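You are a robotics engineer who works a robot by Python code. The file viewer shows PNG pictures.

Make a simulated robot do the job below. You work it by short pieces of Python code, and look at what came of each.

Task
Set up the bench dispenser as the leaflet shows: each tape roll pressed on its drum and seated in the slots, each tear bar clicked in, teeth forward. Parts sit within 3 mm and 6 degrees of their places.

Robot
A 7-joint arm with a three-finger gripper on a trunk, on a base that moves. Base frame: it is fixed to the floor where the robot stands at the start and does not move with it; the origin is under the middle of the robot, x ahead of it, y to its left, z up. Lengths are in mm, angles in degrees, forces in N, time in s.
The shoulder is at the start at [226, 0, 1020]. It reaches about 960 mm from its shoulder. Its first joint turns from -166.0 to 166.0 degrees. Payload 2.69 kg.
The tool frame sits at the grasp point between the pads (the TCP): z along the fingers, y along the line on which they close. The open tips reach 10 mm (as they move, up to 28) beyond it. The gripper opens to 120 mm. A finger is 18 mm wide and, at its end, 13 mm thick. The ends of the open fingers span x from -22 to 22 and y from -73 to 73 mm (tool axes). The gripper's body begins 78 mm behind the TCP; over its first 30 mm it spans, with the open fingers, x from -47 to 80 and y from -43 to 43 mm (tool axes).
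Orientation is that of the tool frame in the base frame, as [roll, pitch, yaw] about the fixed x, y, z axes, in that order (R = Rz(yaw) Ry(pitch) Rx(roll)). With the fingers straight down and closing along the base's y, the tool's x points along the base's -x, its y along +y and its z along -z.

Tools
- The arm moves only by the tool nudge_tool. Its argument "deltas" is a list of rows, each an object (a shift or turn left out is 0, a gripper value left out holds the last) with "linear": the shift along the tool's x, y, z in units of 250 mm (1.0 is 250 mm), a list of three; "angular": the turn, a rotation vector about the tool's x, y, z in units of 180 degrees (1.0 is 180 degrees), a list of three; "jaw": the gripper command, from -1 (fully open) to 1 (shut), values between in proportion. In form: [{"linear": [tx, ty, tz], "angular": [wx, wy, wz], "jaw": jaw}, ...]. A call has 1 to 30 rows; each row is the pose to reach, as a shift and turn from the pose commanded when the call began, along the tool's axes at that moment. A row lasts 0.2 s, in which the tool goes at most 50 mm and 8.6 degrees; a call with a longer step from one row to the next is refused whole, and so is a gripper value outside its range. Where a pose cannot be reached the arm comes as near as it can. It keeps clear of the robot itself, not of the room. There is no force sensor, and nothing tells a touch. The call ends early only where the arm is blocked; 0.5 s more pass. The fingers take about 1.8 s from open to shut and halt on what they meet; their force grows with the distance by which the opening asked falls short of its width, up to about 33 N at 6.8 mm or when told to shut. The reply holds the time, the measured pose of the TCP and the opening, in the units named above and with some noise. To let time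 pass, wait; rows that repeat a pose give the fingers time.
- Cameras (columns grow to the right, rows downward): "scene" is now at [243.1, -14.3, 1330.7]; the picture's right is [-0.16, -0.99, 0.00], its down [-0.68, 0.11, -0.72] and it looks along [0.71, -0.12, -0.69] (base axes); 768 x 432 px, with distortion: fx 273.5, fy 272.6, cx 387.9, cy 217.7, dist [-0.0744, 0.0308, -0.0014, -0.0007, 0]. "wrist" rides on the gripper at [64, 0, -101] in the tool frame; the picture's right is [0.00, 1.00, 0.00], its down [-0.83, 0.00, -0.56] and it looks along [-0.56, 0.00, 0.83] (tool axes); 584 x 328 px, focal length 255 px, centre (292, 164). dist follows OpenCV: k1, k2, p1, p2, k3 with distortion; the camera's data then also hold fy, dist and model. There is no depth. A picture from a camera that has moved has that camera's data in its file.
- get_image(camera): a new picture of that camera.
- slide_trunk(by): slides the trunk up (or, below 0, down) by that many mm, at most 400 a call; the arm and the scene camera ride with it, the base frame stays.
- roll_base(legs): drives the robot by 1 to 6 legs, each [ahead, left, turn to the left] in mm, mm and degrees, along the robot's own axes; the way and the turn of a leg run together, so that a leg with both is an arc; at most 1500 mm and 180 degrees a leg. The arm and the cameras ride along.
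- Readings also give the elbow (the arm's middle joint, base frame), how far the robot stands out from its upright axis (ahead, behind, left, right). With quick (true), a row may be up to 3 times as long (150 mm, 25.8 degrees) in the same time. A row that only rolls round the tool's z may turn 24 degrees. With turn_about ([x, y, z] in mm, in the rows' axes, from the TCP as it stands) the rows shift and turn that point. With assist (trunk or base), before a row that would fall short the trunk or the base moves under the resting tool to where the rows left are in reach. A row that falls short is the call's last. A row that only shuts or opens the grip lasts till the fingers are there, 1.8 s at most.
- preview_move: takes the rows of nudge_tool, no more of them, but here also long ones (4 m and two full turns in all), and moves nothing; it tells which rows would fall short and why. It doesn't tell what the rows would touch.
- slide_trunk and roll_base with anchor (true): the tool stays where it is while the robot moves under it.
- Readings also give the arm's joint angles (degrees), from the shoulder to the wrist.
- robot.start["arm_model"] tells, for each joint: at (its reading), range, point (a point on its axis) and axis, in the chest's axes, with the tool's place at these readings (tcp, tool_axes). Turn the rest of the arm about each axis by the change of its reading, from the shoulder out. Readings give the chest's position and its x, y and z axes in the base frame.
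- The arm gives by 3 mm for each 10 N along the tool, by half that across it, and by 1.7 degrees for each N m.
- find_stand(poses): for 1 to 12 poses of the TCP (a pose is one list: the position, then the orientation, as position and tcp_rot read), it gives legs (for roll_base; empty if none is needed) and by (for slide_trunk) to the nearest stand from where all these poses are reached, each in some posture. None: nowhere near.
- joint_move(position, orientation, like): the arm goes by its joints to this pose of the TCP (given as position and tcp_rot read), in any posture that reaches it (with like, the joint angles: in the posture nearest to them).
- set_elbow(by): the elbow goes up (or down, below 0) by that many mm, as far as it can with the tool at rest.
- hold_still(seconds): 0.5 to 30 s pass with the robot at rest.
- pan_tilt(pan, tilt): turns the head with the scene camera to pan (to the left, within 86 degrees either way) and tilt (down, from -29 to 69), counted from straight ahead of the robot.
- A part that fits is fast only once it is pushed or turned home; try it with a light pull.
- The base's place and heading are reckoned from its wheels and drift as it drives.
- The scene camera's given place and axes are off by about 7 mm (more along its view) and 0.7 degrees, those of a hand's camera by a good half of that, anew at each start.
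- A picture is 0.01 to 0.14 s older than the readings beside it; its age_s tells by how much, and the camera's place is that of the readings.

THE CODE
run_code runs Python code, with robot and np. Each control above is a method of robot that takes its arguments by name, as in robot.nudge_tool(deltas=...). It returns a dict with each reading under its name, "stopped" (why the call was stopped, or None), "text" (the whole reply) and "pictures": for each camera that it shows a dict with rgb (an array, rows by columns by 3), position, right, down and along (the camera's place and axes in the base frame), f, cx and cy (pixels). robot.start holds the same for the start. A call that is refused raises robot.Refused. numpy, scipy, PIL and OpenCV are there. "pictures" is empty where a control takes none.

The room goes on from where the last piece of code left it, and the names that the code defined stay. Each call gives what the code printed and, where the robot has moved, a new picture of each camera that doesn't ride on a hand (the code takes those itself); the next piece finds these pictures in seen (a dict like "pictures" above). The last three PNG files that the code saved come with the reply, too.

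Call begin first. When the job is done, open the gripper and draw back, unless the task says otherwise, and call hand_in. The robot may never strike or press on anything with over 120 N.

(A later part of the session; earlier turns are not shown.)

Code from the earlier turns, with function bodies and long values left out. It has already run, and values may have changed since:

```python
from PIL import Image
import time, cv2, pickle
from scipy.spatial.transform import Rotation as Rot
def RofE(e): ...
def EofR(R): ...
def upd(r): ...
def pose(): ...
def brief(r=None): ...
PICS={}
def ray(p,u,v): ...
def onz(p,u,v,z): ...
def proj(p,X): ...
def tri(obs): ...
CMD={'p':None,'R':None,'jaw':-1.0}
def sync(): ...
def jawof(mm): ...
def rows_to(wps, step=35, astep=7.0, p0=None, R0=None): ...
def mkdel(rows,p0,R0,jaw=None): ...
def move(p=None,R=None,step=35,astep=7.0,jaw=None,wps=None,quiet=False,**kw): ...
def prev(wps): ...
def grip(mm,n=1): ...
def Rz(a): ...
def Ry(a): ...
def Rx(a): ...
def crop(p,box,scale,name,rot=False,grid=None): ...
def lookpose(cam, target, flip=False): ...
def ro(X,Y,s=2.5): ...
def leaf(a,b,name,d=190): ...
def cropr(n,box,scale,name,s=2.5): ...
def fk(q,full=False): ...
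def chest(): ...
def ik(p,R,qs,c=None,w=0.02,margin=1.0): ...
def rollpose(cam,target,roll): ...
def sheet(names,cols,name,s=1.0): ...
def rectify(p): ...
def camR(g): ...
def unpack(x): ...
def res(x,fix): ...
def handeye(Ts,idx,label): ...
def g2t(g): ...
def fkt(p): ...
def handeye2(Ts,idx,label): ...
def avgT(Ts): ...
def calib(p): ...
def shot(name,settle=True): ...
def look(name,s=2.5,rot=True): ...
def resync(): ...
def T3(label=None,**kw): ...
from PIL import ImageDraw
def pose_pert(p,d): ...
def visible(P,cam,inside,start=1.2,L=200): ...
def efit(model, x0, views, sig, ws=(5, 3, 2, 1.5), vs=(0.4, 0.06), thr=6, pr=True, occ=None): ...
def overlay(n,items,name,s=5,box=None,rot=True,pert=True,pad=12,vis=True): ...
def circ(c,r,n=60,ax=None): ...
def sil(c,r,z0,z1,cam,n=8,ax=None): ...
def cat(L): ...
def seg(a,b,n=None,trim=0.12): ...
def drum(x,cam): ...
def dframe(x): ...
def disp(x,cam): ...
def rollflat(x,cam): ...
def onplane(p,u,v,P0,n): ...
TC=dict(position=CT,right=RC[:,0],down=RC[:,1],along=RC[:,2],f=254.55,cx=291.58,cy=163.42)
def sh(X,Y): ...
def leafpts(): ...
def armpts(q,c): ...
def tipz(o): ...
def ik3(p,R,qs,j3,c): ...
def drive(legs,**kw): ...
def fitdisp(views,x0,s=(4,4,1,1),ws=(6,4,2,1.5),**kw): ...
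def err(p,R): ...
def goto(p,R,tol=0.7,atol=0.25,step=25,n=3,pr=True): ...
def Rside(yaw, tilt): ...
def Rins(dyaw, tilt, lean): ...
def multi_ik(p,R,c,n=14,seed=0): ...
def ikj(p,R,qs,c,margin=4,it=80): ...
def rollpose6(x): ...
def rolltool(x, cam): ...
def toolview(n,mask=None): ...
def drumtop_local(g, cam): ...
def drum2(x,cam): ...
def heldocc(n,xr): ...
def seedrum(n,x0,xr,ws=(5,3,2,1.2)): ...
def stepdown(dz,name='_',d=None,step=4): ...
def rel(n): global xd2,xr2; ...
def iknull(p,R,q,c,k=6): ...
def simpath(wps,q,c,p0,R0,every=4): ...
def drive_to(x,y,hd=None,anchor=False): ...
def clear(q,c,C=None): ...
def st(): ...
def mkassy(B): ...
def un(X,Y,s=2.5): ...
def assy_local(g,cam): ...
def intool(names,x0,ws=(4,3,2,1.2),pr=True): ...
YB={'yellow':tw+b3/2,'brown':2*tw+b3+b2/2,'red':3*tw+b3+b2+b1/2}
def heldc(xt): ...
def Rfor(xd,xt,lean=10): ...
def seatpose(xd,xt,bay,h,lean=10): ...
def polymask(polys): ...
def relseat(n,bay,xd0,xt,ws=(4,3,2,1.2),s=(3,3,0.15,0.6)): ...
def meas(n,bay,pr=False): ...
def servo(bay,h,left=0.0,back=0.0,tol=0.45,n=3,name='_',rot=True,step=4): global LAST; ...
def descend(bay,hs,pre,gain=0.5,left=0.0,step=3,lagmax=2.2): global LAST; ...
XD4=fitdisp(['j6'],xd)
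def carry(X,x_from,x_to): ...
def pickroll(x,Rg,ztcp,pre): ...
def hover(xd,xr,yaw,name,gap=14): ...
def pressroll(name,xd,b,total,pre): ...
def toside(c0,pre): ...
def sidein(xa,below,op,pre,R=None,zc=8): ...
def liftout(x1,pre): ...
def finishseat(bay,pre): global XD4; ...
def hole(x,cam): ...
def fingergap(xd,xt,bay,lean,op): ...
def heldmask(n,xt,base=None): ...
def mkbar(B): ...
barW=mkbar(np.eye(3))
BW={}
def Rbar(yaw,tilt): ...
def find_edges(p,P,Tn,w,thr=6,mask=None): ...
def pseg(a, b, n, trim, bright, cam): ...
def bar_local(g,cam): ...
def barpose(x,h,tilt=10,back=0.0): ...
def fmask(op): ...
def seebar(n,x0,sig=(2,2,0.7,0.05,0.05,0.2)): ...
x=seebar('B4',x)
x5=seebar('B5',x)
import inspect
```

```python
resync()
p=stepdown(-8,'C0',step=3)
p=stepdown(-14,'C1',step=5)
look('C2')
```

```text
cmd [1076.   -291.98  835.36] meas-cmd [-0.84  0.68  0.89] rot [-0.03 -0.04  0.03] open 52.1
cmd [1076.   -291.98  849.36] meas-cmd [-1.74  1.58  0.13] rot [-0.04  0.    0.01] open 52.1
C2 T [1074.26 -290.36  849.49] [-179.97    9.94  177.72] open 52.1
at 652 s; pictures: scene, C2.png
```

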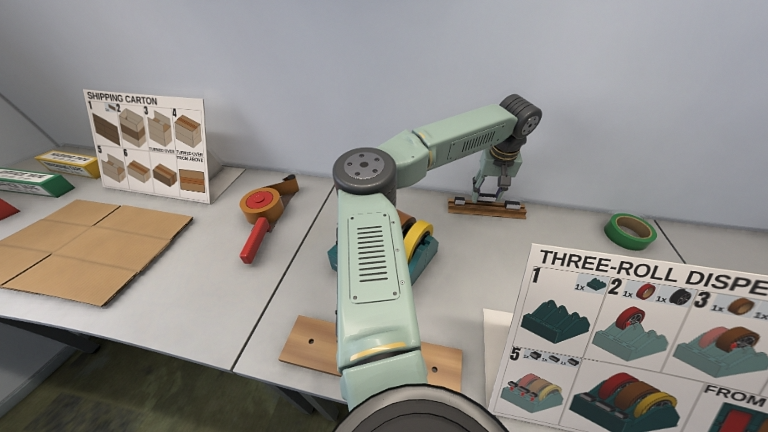

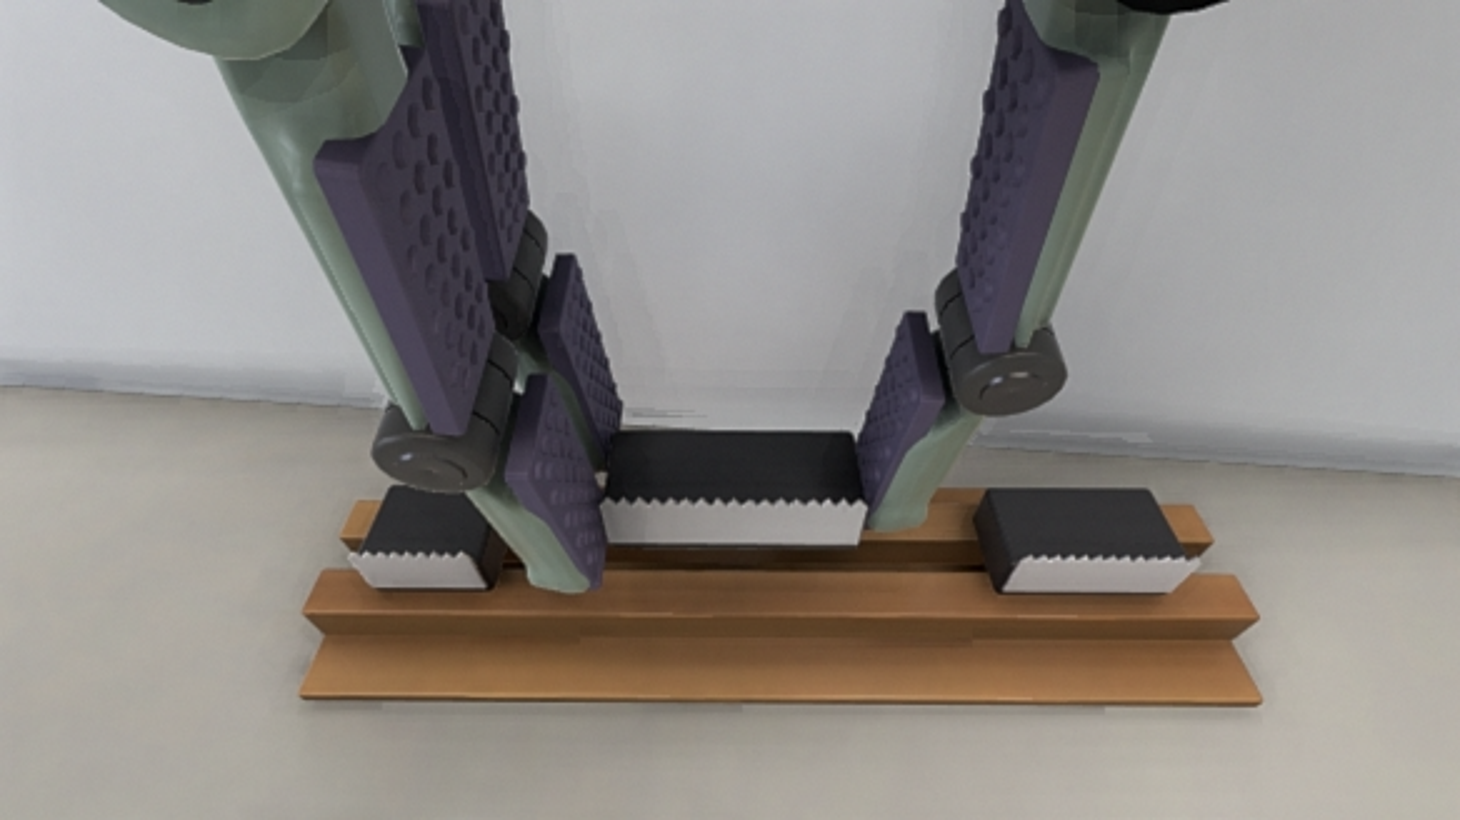

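```python
move(wps=[(CMD['p']+[-10,0,40],CMD['R']),(np.array([1000,-230,990.]),CMD['R'])],step=25)
st()
look('C3')
print(TC.keys(), TC['position'])
```

```text
t 654.4 pos [999.5, -230.3, 990.4] rot [-180.0, 10.1, 177.7] open 52.1 J [-31.9, 106.5, 75.2, 90.4, 81.7, 98.6, 122.1] stop None
J [-31.9, 106.5, 75.2, 90.4, 81.7, 98.6, 122.1] elbow [762.9, 61.0, 1124.7] clear(leaflet,wall,table) (144, 103, 190)
C3 T [ 999.07 -230.41  989.98] [-179.96   10.18  177.69] open 52.1
dict_keys(['position', 'right', 'down', 'along', 'f', 'cx', 'cy']) [ 60.38  -0.23 -94.15]
at 655 s; pictures: scene, C3.png
```

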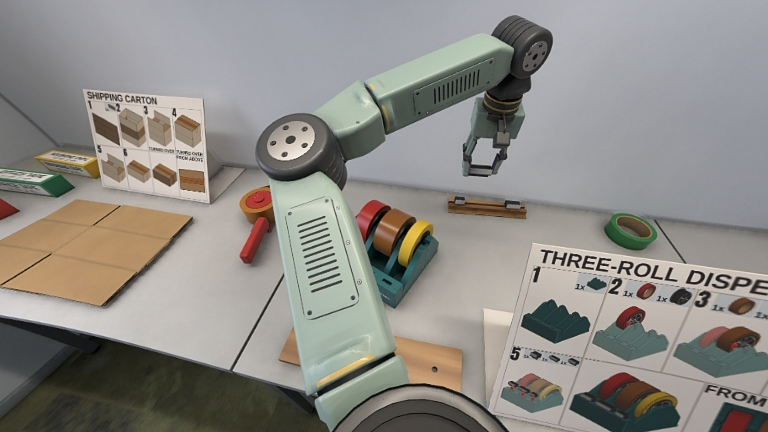

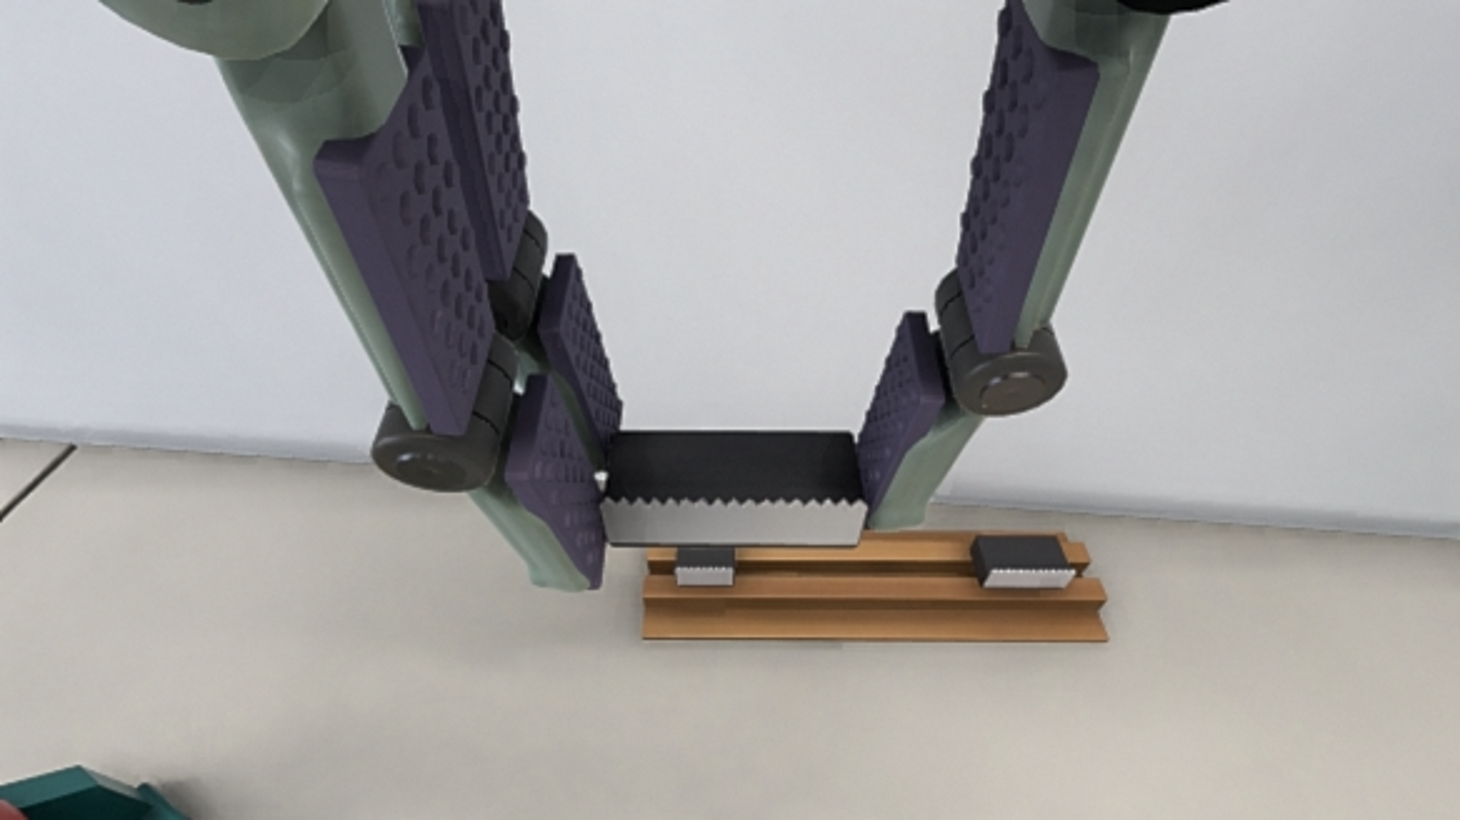

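```python
t,R=PICS['B5']['T']; c,A=barW(x5,None)
cT=R.T@(c-t); AT=R.T@A; print('bar in tool',cT,AT)
barT=mkbar(AT)
n=toolview('C3',fmask(52.1))
xT,_=efit(barT,np.r_[cT,0,0,0,x5[6:]],[n],[1.5,1.5,0.7,0.5,2,0.5]+[0]*6,ws=(3,2,1.2),thr=4,vs=(0.001,0.0001))
overlay(n,[(barT,xT)],'o1',s=8)
cropr('C2',(120,180,470,300),4,'o2') if False else None
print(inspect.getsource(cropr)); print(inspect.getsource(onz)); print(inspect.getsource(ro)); print(BW)
for X,Y in [(720,617),(720,572),(720,565),(940,540),(940,490),(720,637),(720,700)]:
    P=onz('C2',ro(X,Y),796) ; print(X,Y,P, Rz(x5[5]).T@(P-x5[:3]))
```

```text
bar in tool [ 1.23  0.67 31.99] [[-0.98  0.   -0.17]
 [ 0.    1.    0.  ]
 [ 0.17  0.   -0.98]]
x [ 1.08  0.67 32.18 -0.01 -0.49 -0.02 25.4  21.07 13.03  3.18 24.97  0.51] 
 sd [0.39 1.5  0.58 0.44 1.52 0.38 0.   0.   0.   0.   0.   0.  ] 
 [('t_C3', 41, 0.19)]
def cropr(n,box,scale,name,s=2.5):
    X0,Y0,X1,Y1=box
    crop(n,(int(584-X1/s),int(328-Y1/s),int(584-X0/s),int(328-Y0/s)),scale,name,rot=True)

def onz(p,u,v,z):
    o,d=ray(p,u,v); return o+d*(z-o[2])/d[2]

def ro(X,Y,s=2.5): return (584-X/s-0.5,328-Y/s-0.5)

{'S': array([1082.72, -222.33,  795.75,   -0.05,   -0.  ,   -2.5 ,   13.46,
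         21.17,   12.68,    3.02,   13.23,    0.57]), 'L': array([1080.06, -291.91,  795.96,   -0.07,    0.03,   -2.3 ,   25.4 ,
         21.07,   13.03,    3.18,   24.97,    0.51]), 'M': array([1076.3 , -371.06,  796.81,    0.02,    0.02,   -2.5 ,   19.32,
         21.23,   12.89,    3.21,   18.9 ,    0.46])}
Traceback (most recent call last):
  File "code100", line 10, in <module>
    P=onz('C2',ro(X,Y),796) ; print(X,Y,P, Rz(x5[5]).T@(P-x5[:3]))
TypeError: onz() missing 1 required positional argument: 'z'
at 655 s; pictures: o1.png
```

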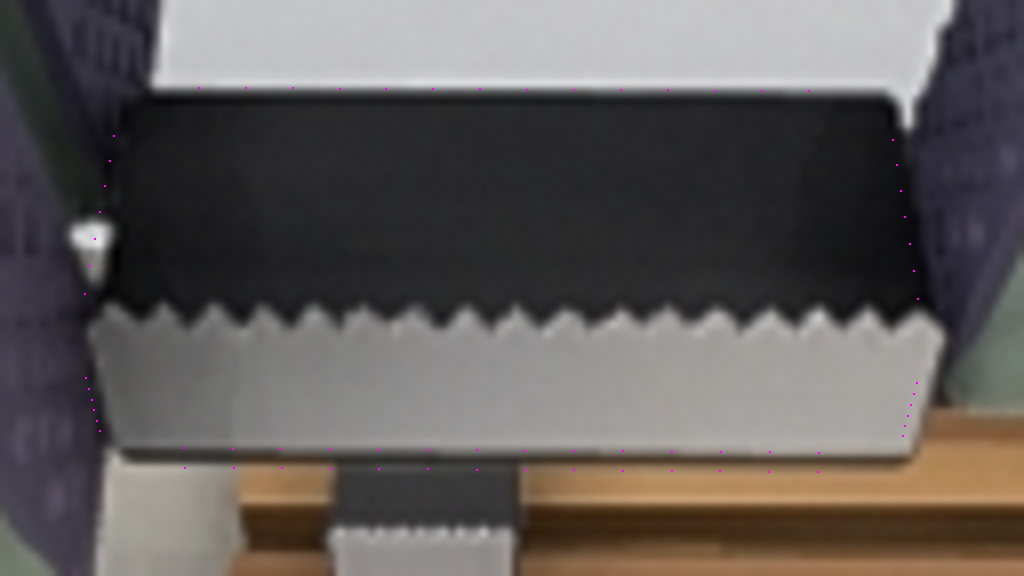

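```python
def blade_local(g,cam):
    Lh,D,H,zb,Lb,tb=g; xf,xb=-D/2,D/2
    E=[pseg([xb,-Lh,H],[xb,Lh,H],14,.1,[1,0,0],cam),pseg([xf-tb,-Lb,zb],[xf-tb,Lb,zb],14,.1,[0,0,1],cam)]
    for s in (-1,1): E+=[pseg([xf-tb,s*Lb,zb],[xf-tb,s*Lb,H],10,.15,[0,-s,0],cam)]
    return cat(E)
def mkblade(B):
    def bar(x,cam):
        c=np.array(x[:3]);A=B@Rz(x[5])@Rx(x[3])@Ry(x[4])
        if cam is None: return c,A
        P,Tn=blade_local(x[6:],A.T@(cam-c))
        return c+P@A.T,Tn@A.T,None
    return bar
bladeT=mkblade(AT)
n=toolview('C3')
x0=np.r_[cT,0,0,0,x5[6:]]; x0[1]=-0.3
xT,_=efit(bladeT,x0,[n],[1.5,1.5,1.5,0.5,0.2,0.5]+[0]*6,ws=(3,2,1.2),thr=4,vs=(0.001,0.0001))
overlay(n,[(barT,xT)],'o1',s=8)
for X,Y in [(720,617),(720,572),(720,565),(940,540),(940,490),(720,637),(720,700)]:
    P=onz(PICS['C2'],*ro(X,Y),796) ; print(X,Y,P, Rz(x5[5]).T@(P-x5[:3]))
cropr('C2',(820,440,1300,720),7,'o2')
```

```text
x [ 1.33 -0.14 31.91  0.03 -0.01 -0.03 25.4  21.07 13.03  3.18 24.97  0.51] 
 sd [0.19 0.12 0.38 0.43 0.2  0.39 0.   0.   0.   0.   0.   0.  ] 
 [('t_C3', 48, 0.1)]
720 617 [1063.96 -287.34  796.  ] [-16.52   3.51   0.37]
720 572 [1075.23 -287.55  796.  ] [-5.24  3.73  0.37]
720 565 [1077.1  -287.59  796.  ] [-3.38  3.77  0.37]
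940 540 [1082.44 -342.05  796.  ] [  4.03 -50.45   0.37]
940 490 [1097.59 -345.98  796.  ] [ 19.32 -53.81   0.37]
720 637 [1059.31 -287.25  796.  ] [-21.17   3.42   0.37]
720 700 [1045.94 -287.    796.  ] [-34.53   3.17   0.37]
at 655 s; pictures: o1.png, o2.png
```

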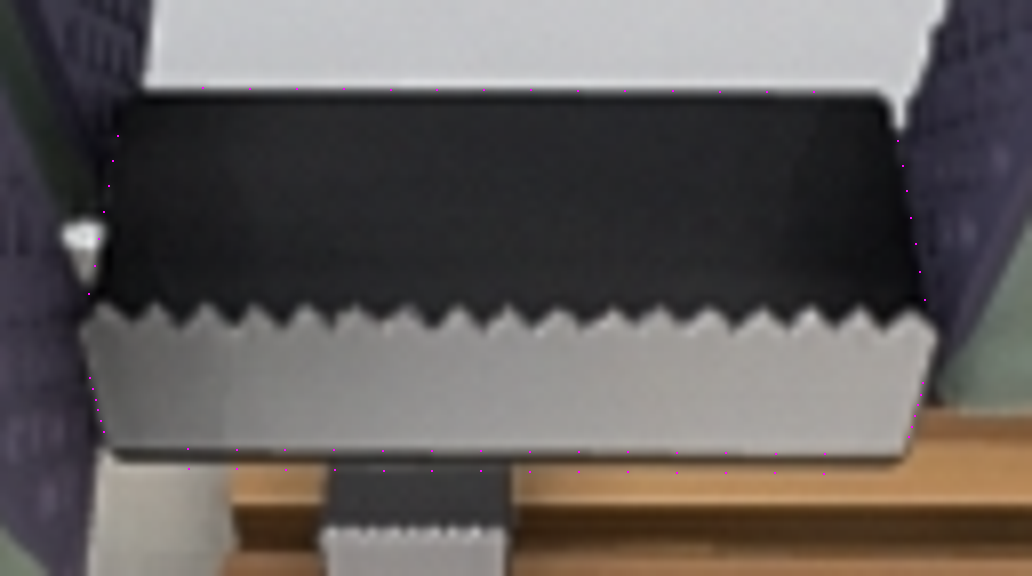

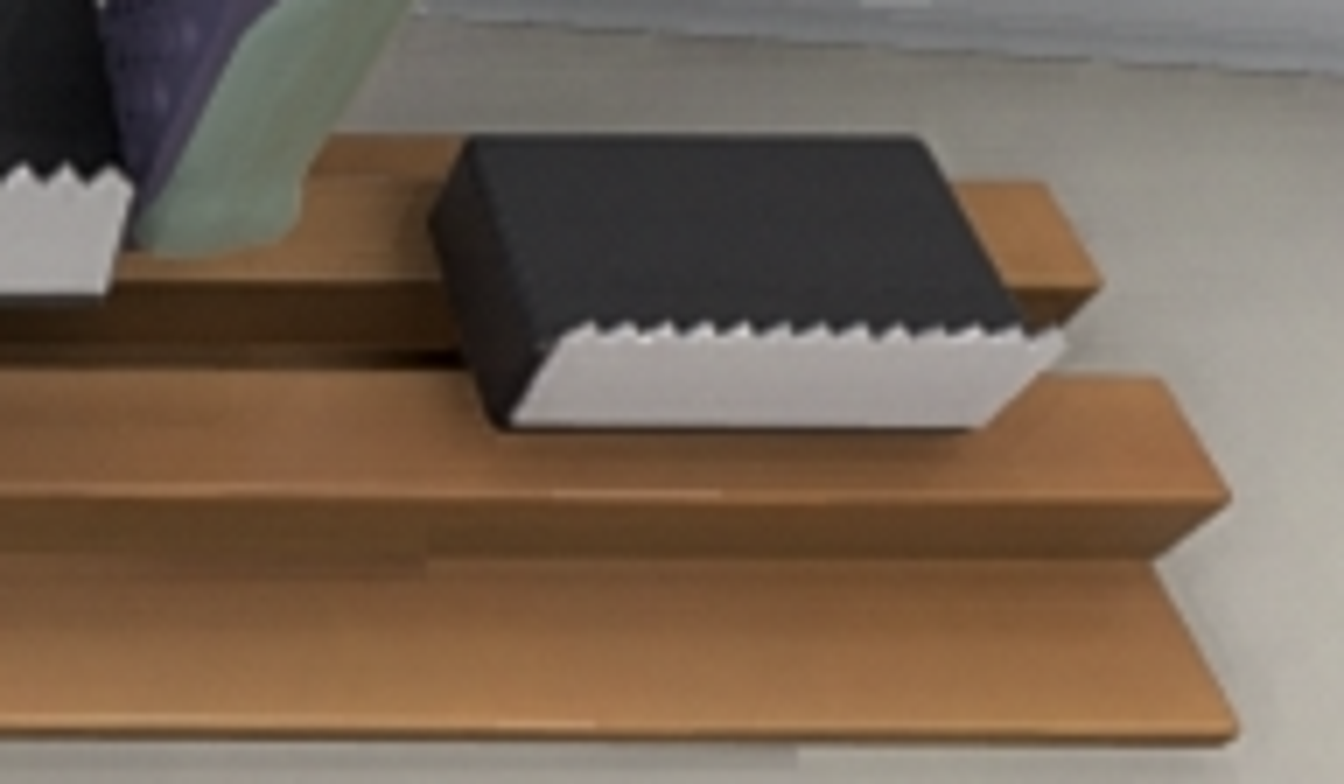

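```python
cT,ATb=bladeT(xT,None); print(cT,ATb)
def slotpose(X,bay,h,dx=0,dy=0,c=None,A=None):
    c=cT if c is None else c; A=ATb if A is None else A
    O,Rd=dframe(X); R=Rd@A.T
    return O+Rd@[X[18]+dx,YB[bay]+dy,X[8]+h]-R@c,R
print(slotpose(XD4,'brown',0)[0],EofR(slotpose(XD4,'brown',0)[1]))
drive_to(170,-20)
st()
p1,R1=slotpose(XD4,'brown',110); p2,_=slotpose(XD4,'brown',0); p3,_=slotpose(XD4,'red',0); p4,_=slotpose(XD4,'yellow',0)
prev([(np.array([p1[0]+20,p1[1],990]),R1),(p1,R1),(p2,R1),(p3,R1),(p4,R1)])
```

```text
[ 1.33 -0.14 31.91] [[-0.98  0.   -0.17]
 [ 0.    1.    0.  ]
 [ 0.17  0.   -0.98]]
[794.39   9.97 874.82] [179.94   9.97 149.99]
base [167.0, -22.3, 0.8] None [933.4, -157.5, 989.5] [-179.9, 10.2, 177.7]
J [-31.9, 106.5, 75.3, 90.5, 81.7, 98.6, 122.0] elbow [701.4, 136.2, 1126.7] clear(leaflet,wall,table) (109, 176, 214)
every row is in reach
at 657 s; pictures: scene
```

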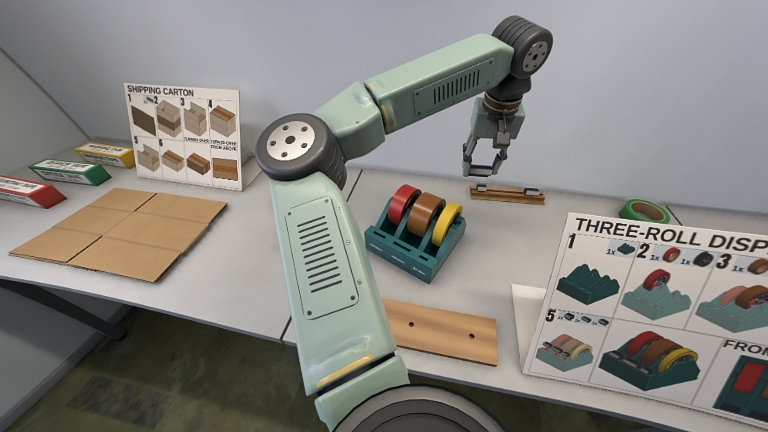

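```python
move(wps=[(np.array([p1[0]+20,p1[1],990]),R1),(p1,R1)],step=25)
st()
look('E0')
p,R=slotpose(XD4,'brown',60)
goto(p,R,n=1)
look('E1'); st()
```

```text
t 659.5 pos [794.7, 8.6, 985.4] rot [-179.9, 9.8, 150.0] open 52.1 J [-67.3, 98.7, 61.5, 119.6, 71.8, 100.7, 153.4] stop None
J [-67.3, 98.7, 61.5, 119.6, 71.8, 100.7, 153.4] elbow [552.1, 295.1, 1083.4] clear(leaflet,wall,table) (218, 331, 224)
E0 T [794.06   8.72 986.11] [-179.87    9.91  150.1 ] open 52.1
goto [794.39   9.97 934.82] err [ 3.86 -1.32 -0.18] [-0.16  0.13  0.05] n 1
E1 T [798.21   8.64 934.65] [-179.85    9.94  150.08] open 52.1
J [-68.2, 94.5, 67.1, 123.3, 77.6, 97.4, 153.3] elbow [550.5, 303.9, 1055.4] clear(leaflet,wall,table) (213, 327, 204)
at 663 s; pictures: scene, E0.png, E1.png
```

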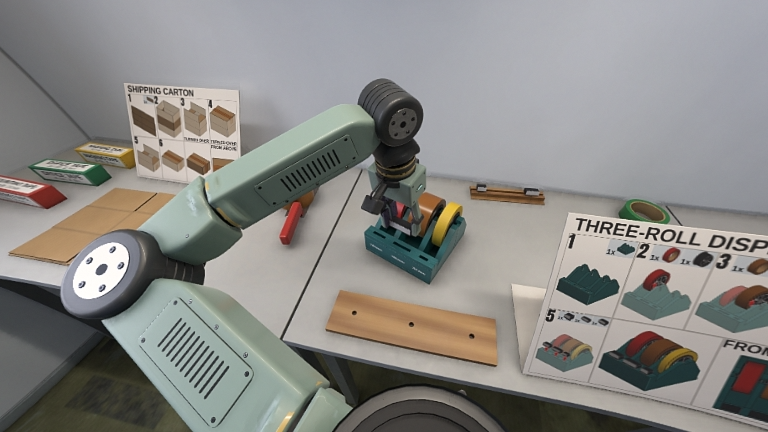

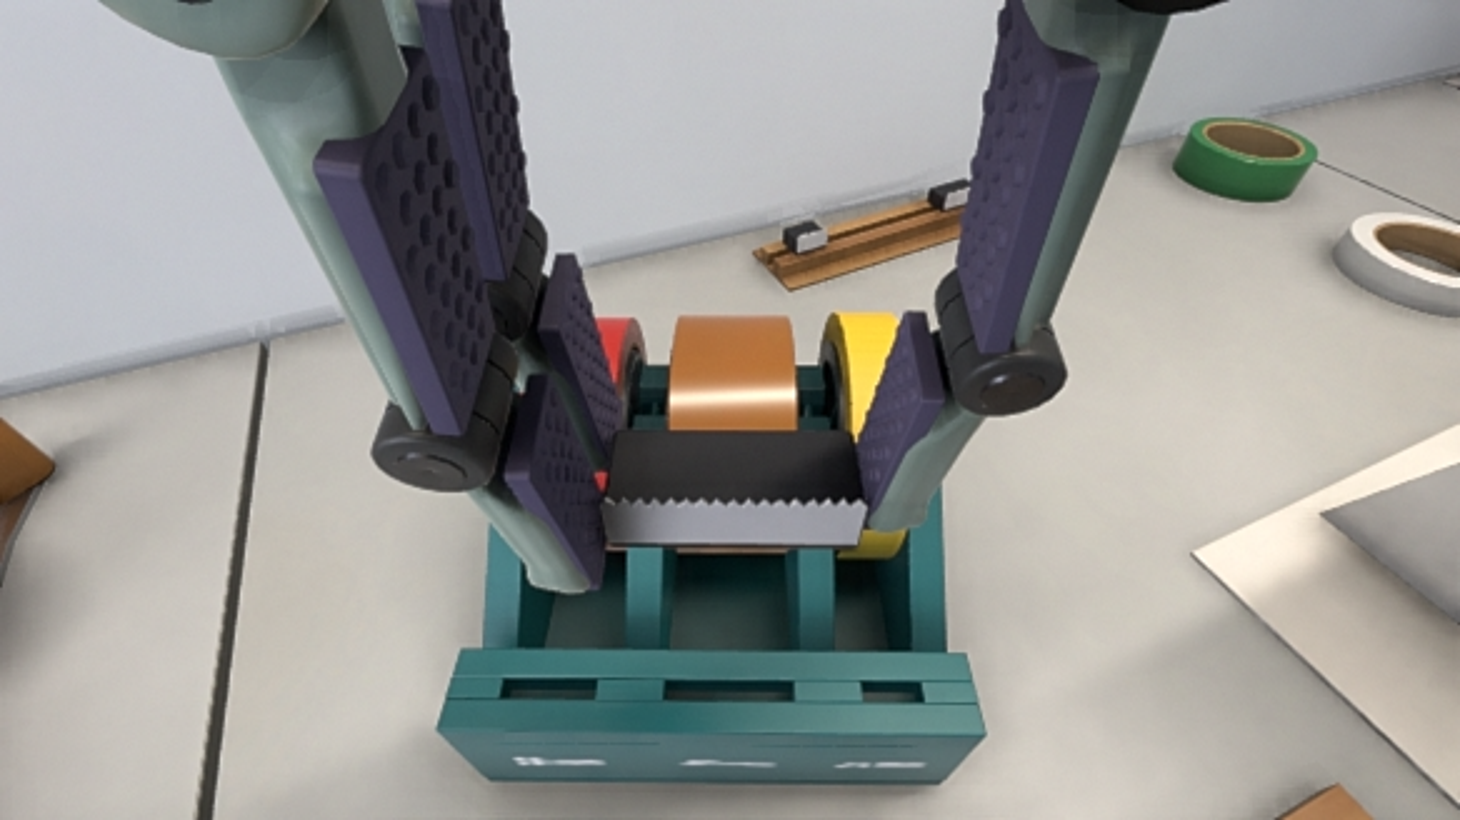

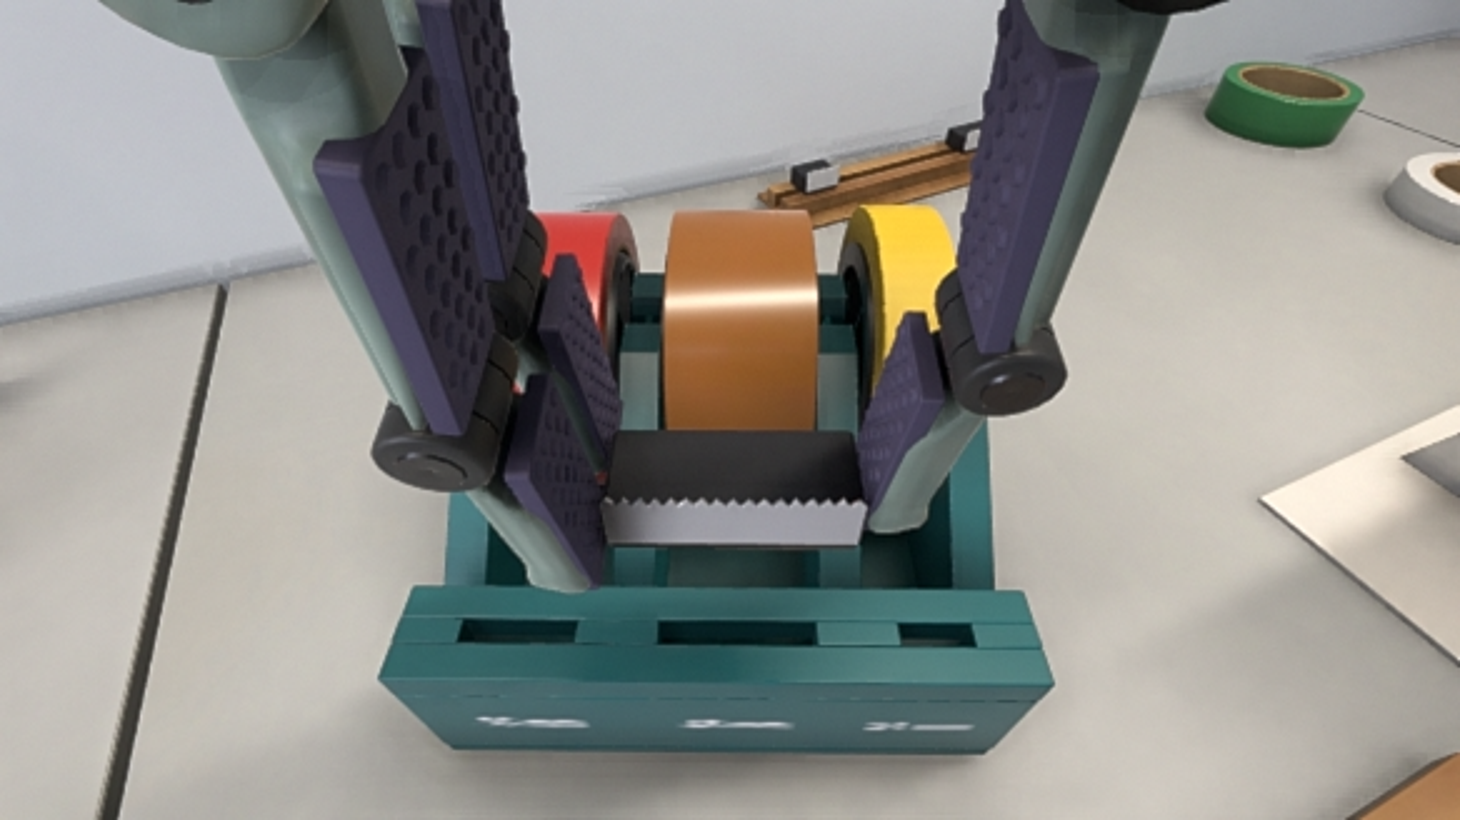

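```python
print([(j['range']) for j in robot.start['arm_model']['joints']] if 'joints' in robot.start['arm_model'] else robot.start['arm_model'])
def beam(x,cam):
    O,R=dframe(x)
    t,b3,b2,b1,hb,db,ha,xa,wa,ws,cw,hf,xb,hr,xs,sw,m3,m2,m1=x[4:]
    W=4*t+b1+b2+b3; ys=[0,t+b3,2*t+b3+b2,3*t+b3+b2+b1]; L=[]
    L+=[seg([0,0,hb],[0,W,hb],24,.04),seg([db,0,hb],[db,W,hb],24,.04),seg([0,0,hb],[db,0,hb],8,.15),seg([0,W,hb],[db,W,hb],8,.15),seg([0,0,0],[0,0,hb],8),seg([0,W,0],[0,W,hb],8),seg([0,0,0],[0,W,0],14)]
    for y,b,m in zip(ys,(b3,b2,b1),(m3,m2,m1)):
        c=y+t+b/2
        L+=[seg([xs+s*sw,c-m,hb],[xs+s*sw,c+m,hb],8,.15) for s in (-1,1)]+[seg([xs-sw,c+s*m,hb],[xs+sw,c+s*m,hb],3,.3) for s in (-1,1)]
    P,Tn=cat(L); return O+P@R.T,Tn@R.T,None
def barmask(op,c,A,Lh):
    M=fmask(op).astype(np.uint8)*255
    Q=np.array([c+A@[x,y,z] for x in (-11.8,11.3) for y in (-Lh-1,Lh+1) for z in (-0.5,15.5)])
    cv2.fillConvexPoly(M,cv2.convexHull(proj(TC,Q).round().astype(np.int32)),255)
    return cv2.dilate(M,np.ones((3,3),np.uint8))>0
BM=barmask(52.1,cT,ATb,26)
for n in ('E0','E1'): PICS[n]['mask']=BM
# first guess from the front top corners
for n,a,b in (('E0',(438,729),(985,735)),('E1',(379,679),(1054,686))):
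    print(onz(PICS[n],*ro(*a),843.2),onz(PICS[n],*ro(*b),843.2))
x0=XD4.copy(); x0[:2]=onz(PICS['E1'],*ro(1054,686),843.2)[:2]
XE,D=efit(beam,x0,['E0','E1'],[3,3,1,1]+[0]*19,ws=(4,2,1.5),thr=4)
print(D)
overlay('E1',[(beam,XE)],'o1',s=5)
```

```text
{'at': [-15.37, 115.22, 51.26, 115.11, 48.41, 109.36, 63.87], 'range': [[-164.0, 164.0], [-66.0, 124.0], [-147.0, 147.0], [2.0, 147.0], [-164.0, 164.0], [-115.0, 115.0], [-172.0, 172.0]], 'point': [[100.0, 0.0, 100.0], [100.0, 0.0, 0.0], [194.2, 25.9, 46.0], [412.3, 57.3, 173.4], [391.5, -44.9, 233.7], [289.7, -252.2, 314.9], [289.7, -252.2, 244.9]], 'axis': [[0.0, 0.0, -1.0], [0.2651, -0.9642, 0.0], [0.8723, 0.2398, 0.4261], [0.4864, -0.5153, -0.7057], [-0.4158, -0.8468, 0.3318], [0.8976, -0.4408, -0.0001], [-0.0003, -0.0002, -1.0]], 'slides': [False, False, False, False, False, False, False], 'tcp': [289.6, -252.3, 79.5], 'tool_axes': [[-1.0, 0.0005, 0.0003], [0.0005, 1.0, -0.0002], [-0.0003, -0.0002, -1.0]]}
[835.63  96.29 843.2 ] [745.69 -60.28 843.2 ]
[835.99  95.87 843.2 ] [745.84 -61.03 843.2 ]
x [745.51 -61.12 -29.76 780.95  13.81  30.2   54.33  42.03  62.26  27.85
  90.61 124.97  23.8    4.35   8.51  36.15 187.93  35.58  13.78   3.44
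  10.49  22.47  16.38] 
 sd [0.35 0.35 0.08 0.34 0.   0.   0.   0.   0.   0.   0.   0.   0.   0.
 0.   0.   0.   0.   0.   0.   0.   0.   0.  ] 
 [('E0', 160, 0.25), ('E1', 155, 0.21)]
[[ 0.21 -0.25  0.05 -0.03 -0.01  0.  ]
 [-0.21  0.25 -0.06  0.03  0.01 -0.  ]]
at 663 s; pictures: o1.png
```

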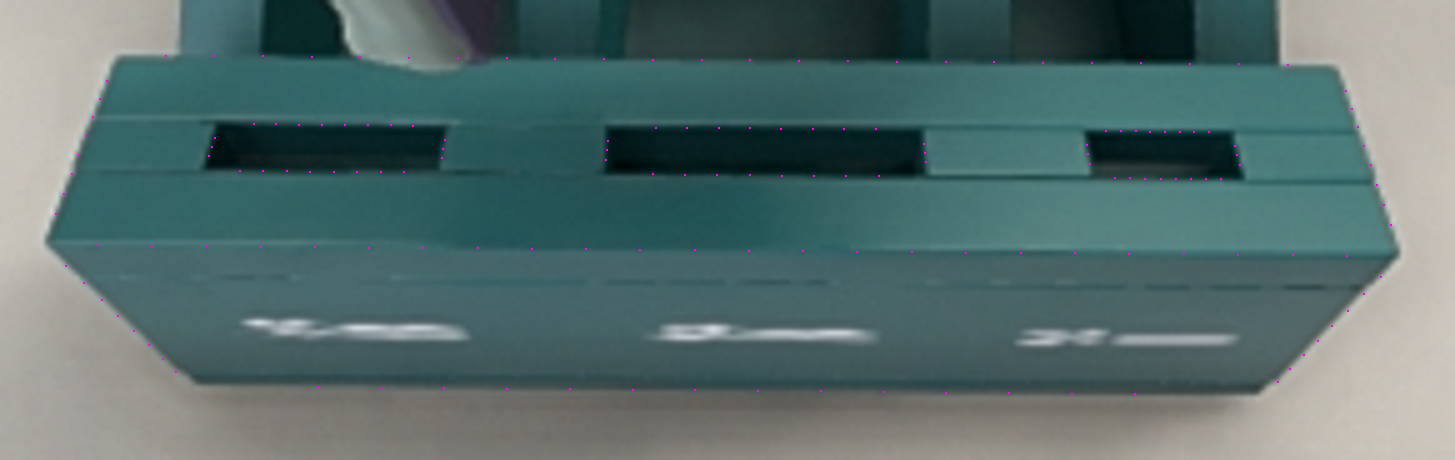

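```python
def seeslot(n,X0,bay,c=None,A=None,pr=True):
    c=cT if c is None else c; A=ATb if A is None else A
    PICS[n]['mask']=BM
    X,_=efit(beam,X0,[n],[2,2,0.5,0.7]+[0]*19,ws=(4,2,1.3),thr=4,vs=(0.01,0.001),pr=False)
    t,R=PICS[n]['T'];O,Rd=dframe(X)
    rel=Rd.T@(t+R@c-O)-[X[18],YB[bay],X[8]]; rot=np.degrees(Rot.from_matrix(Rd.T@R@A).as_rotvec())
    if pr: print(n,'disp',X[:4],'bar rel slot (back,left,up)',rel,'rot',rot,'meas-cmd',Rd.T@(t-CMD['p']))
    return X,rel,rot
X1,rel,rot=seeslot('E1',XE,'brown')
p,R=slotpose(X1,'brown',30); move(p,R,step=10,quiet=True); shot('E2'); X2,rel,rot=seeslot('E2',X1,'brown')
resync()
p,R=slotpose(X2,'brown',17); move(p,R,step=5,quiet=True); look('E3'); X3,rel,rot=seeslot('E3',X2,'brown')
overlay('E3',[(beam,X3)],'o1',s=5)
```

```text
E1 disp [745.76 -61.46 -29.79 781.  ] bar rel slot (back,left,up) [ 1.12  1.68 59.73] rot [-0.2   0.03 -0.08] meas-cmd [-0.03 -0.02 -0.  ]
E2 disp [745.51 -60.85 -29.82 781.38] bar rel slot (back,left,up) [-2.69  0.31 30.6 ] rot [-0.15  0.05  0.01] meas-cmd [-3.13  0.79  0.99]
E3 T [795.1    8.7  891.59] [179.45  10.04 150.07] open 52.1
E3 disp [745.29 -60.53 -29.74 781.16] bar rel slot (back,left,up) [-0.61 -0.01 16.52] rot [ 0.48 -0.07 -0.01] meas-cmd [-1.12 -0.09 -0.71]
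at 666 s; pictures: scene, E3.png, o1.png
```

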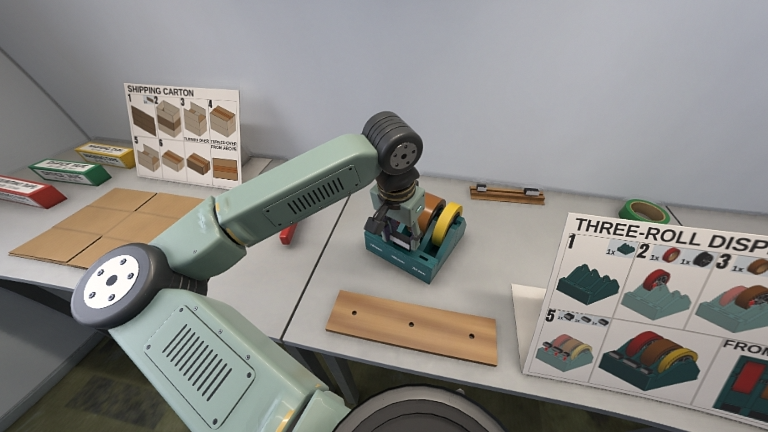

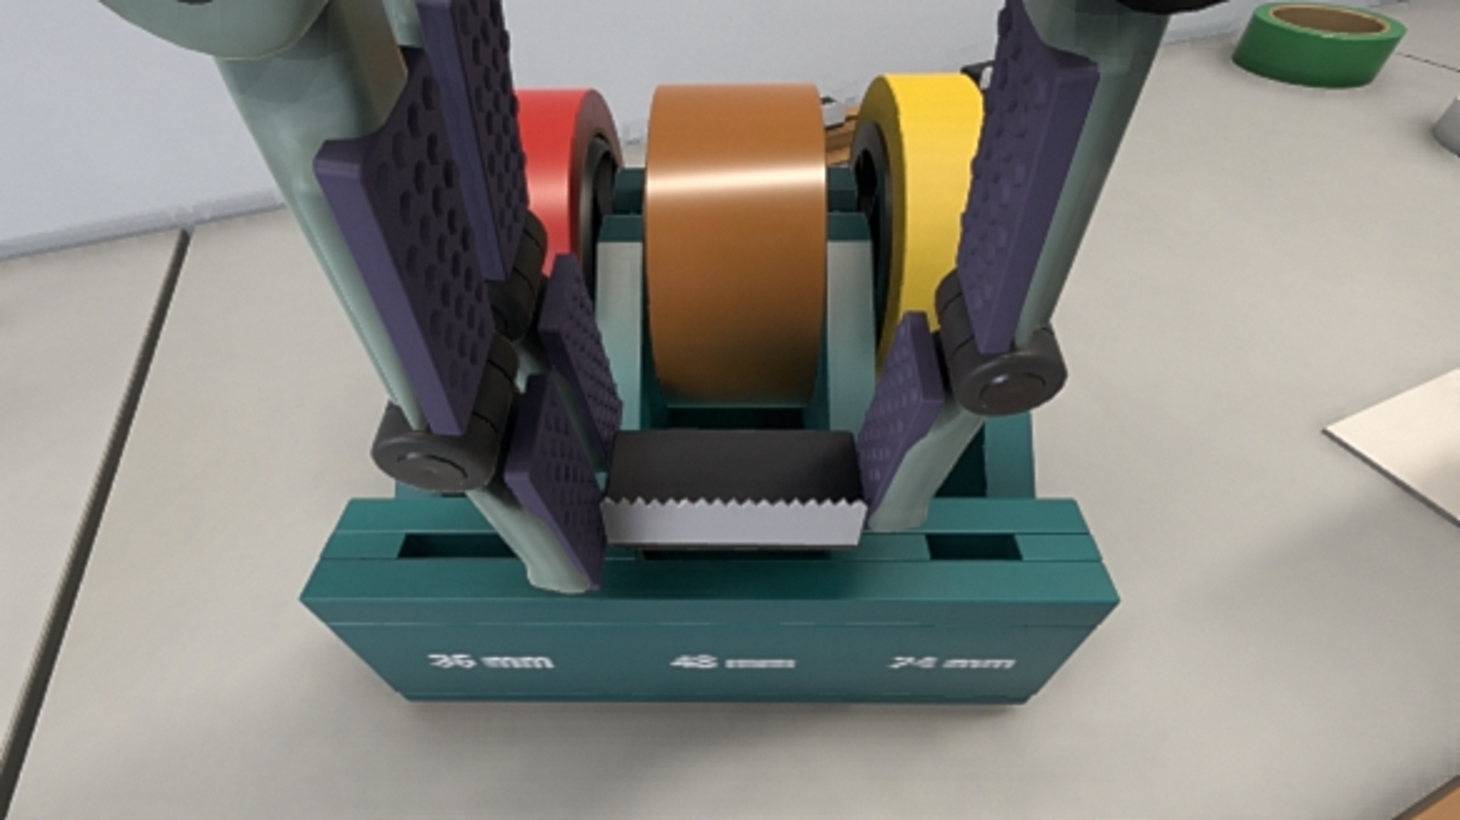

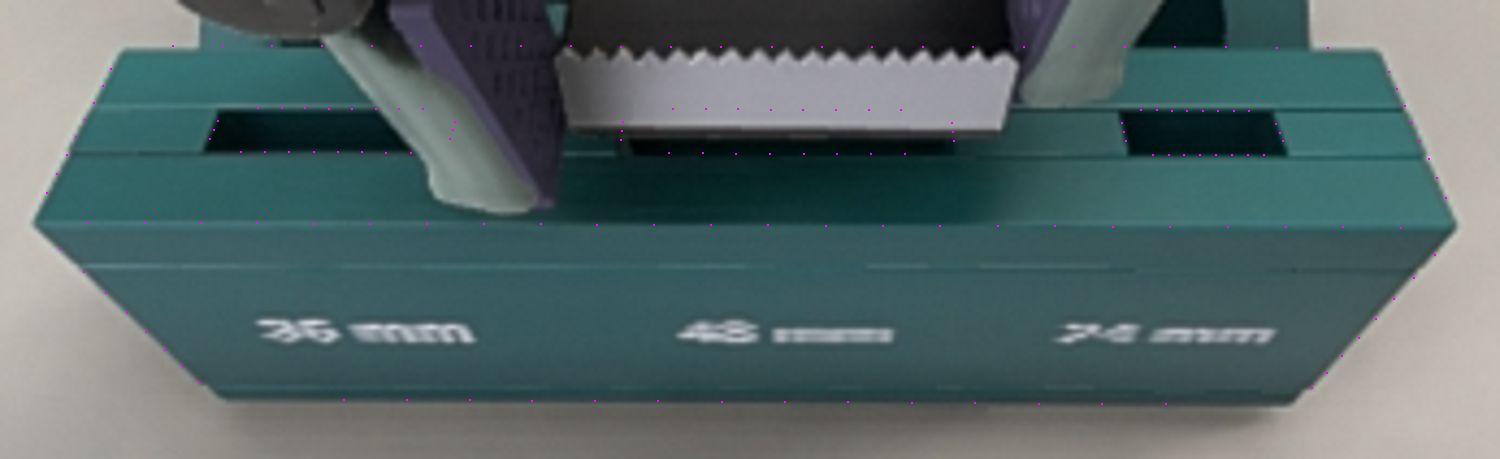

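```python
def zoomg(n,box,scale,name,gamma=0.55,items=()):
    X0,Y0,X1,Y1=box; s=2.5
    b=(int(584-X1/s),int(328-Y1/s),int(584-X0/s),int(328-Y0/s))
    a=(255*(PICS[n]['rgb']/255.)**gamma).astype(np.uint8)
    im=Image.fromarray(a).crop(b).resize(((b[2]-b[0])*scale,(b[3]-b[1])*scale),Image.BICUBIC); d=ImageDraw.Draw(im)
    for P,col in zip(items,[(255,0,255),(255,255,0),(0,255,255)]):
        for u,v in proj(PICS[n],np.atleast_2d(P)):
            X,Y=(u+.5-b[0])*scale,(v+.5-b[1])*scale; d.rectangle([X-1,Y-1,X+1,Y+1],fill=col)
    im=im.rotate(180)
    if name: im.save(name+'.png')
    return im
t,R=PICS['E3']['T']
ten=np.array([t+R@(cT+ATb@[-3,y,-z]) for y in (-22,0,22) for z in (10,12,14)])
a=zoomg('E3',(580,510,890,600),12,None); b=zoomg('E2',(580,510,890,600),12,None); c=zoomg('E3',(580,510,890,600),12,None,items=[ten])
W=Image.new('RGB',(a.width,a.height*3)); [W.paste(x,(0,i*a.height)) for i,x in enumerate((b,a,c))]; W.save('o1.png')
```

```text
at 666 s; pictures: o1.png
```

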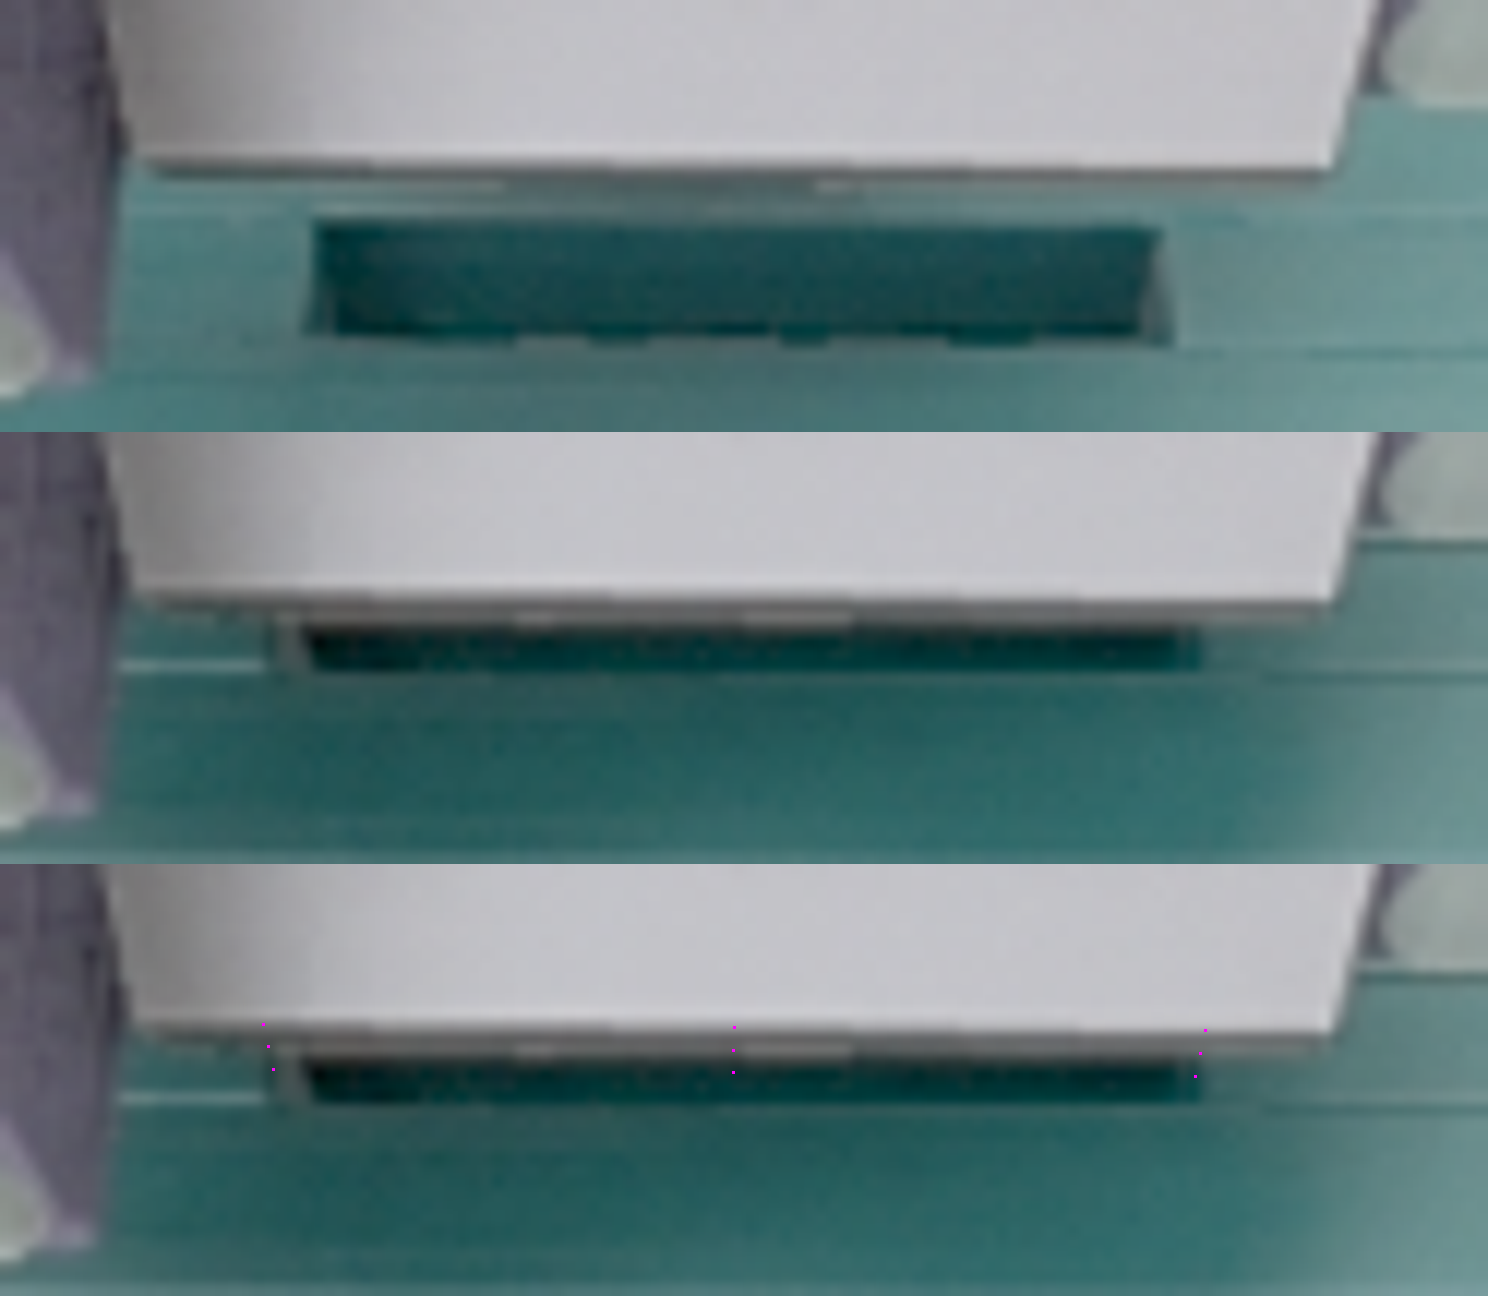

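```python
def barstep(name,X,bay,dz,corr=(0,0),rc=None,step=3):
    O,Rd=dframe(X); R=CMD['R']; p=CMD['p']+Rd@[corr[0],corr[1],-dz]
    if rc is not None:
        Q=Rot.from_rotvec(Rd@np.radians(rc)).as_matrix(); b=p+R@cT; R=Q@R; p=b-R@cT
    move(p,R,step=step,quiet=True); shot(name); print('open',PICS[name]['open'],end=' ')
    return seeslot(name,X,bay)
X4,rel,rot=barstep('E4',X3,'brown',3,corr=(0.4,0),rc=(-0.3,0,0))
```

```text
open 52.1 E4 disp [745.84 -60.86 -29.73 781.11] bar rel slot (back,left,up) [ 0.45 -0.12 12.92] rot [-0.13  0.08 -0.06] meas-cmd [ 0.26 -0.03 -1.34]
at 667 s; pictures: scene
```

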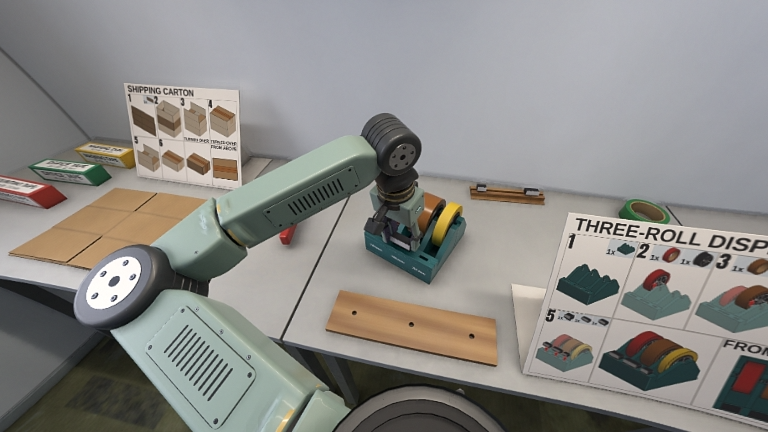

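```python
X5,rel,rot=barstep('E5',X4,'brown',2.5,corr=(-0.25,0.05))
X6,rel,rot=barstep('E6',X5,'brown',2.5,corr=tuple(-0.5*rel[:2]))
look('E6b')
```

```text
open 52.1 E5 disp [745.73 -60.43 -29.84 780.78] bar rel slot (back,left,up) [-0.39 -0.46 10.74] rot [-0.05  0.07  0.06] meas-cmd [-0.49 -0.19 -1.36]
open 52.1 E6 disp [745.76 -61.27 -29.71 781.01] bar rel slot (back,left,up) [-0.62 -0.32  8.28] rot [-0.14  0.1  -0.12] meas-cmd [-0.66 -0.9  -1.09]
E6b T [795.62   7.99 883.21] [-179.91    9.87  150.1 ] open 52.1
at 670 s; pictures: scene, E6b.png
```

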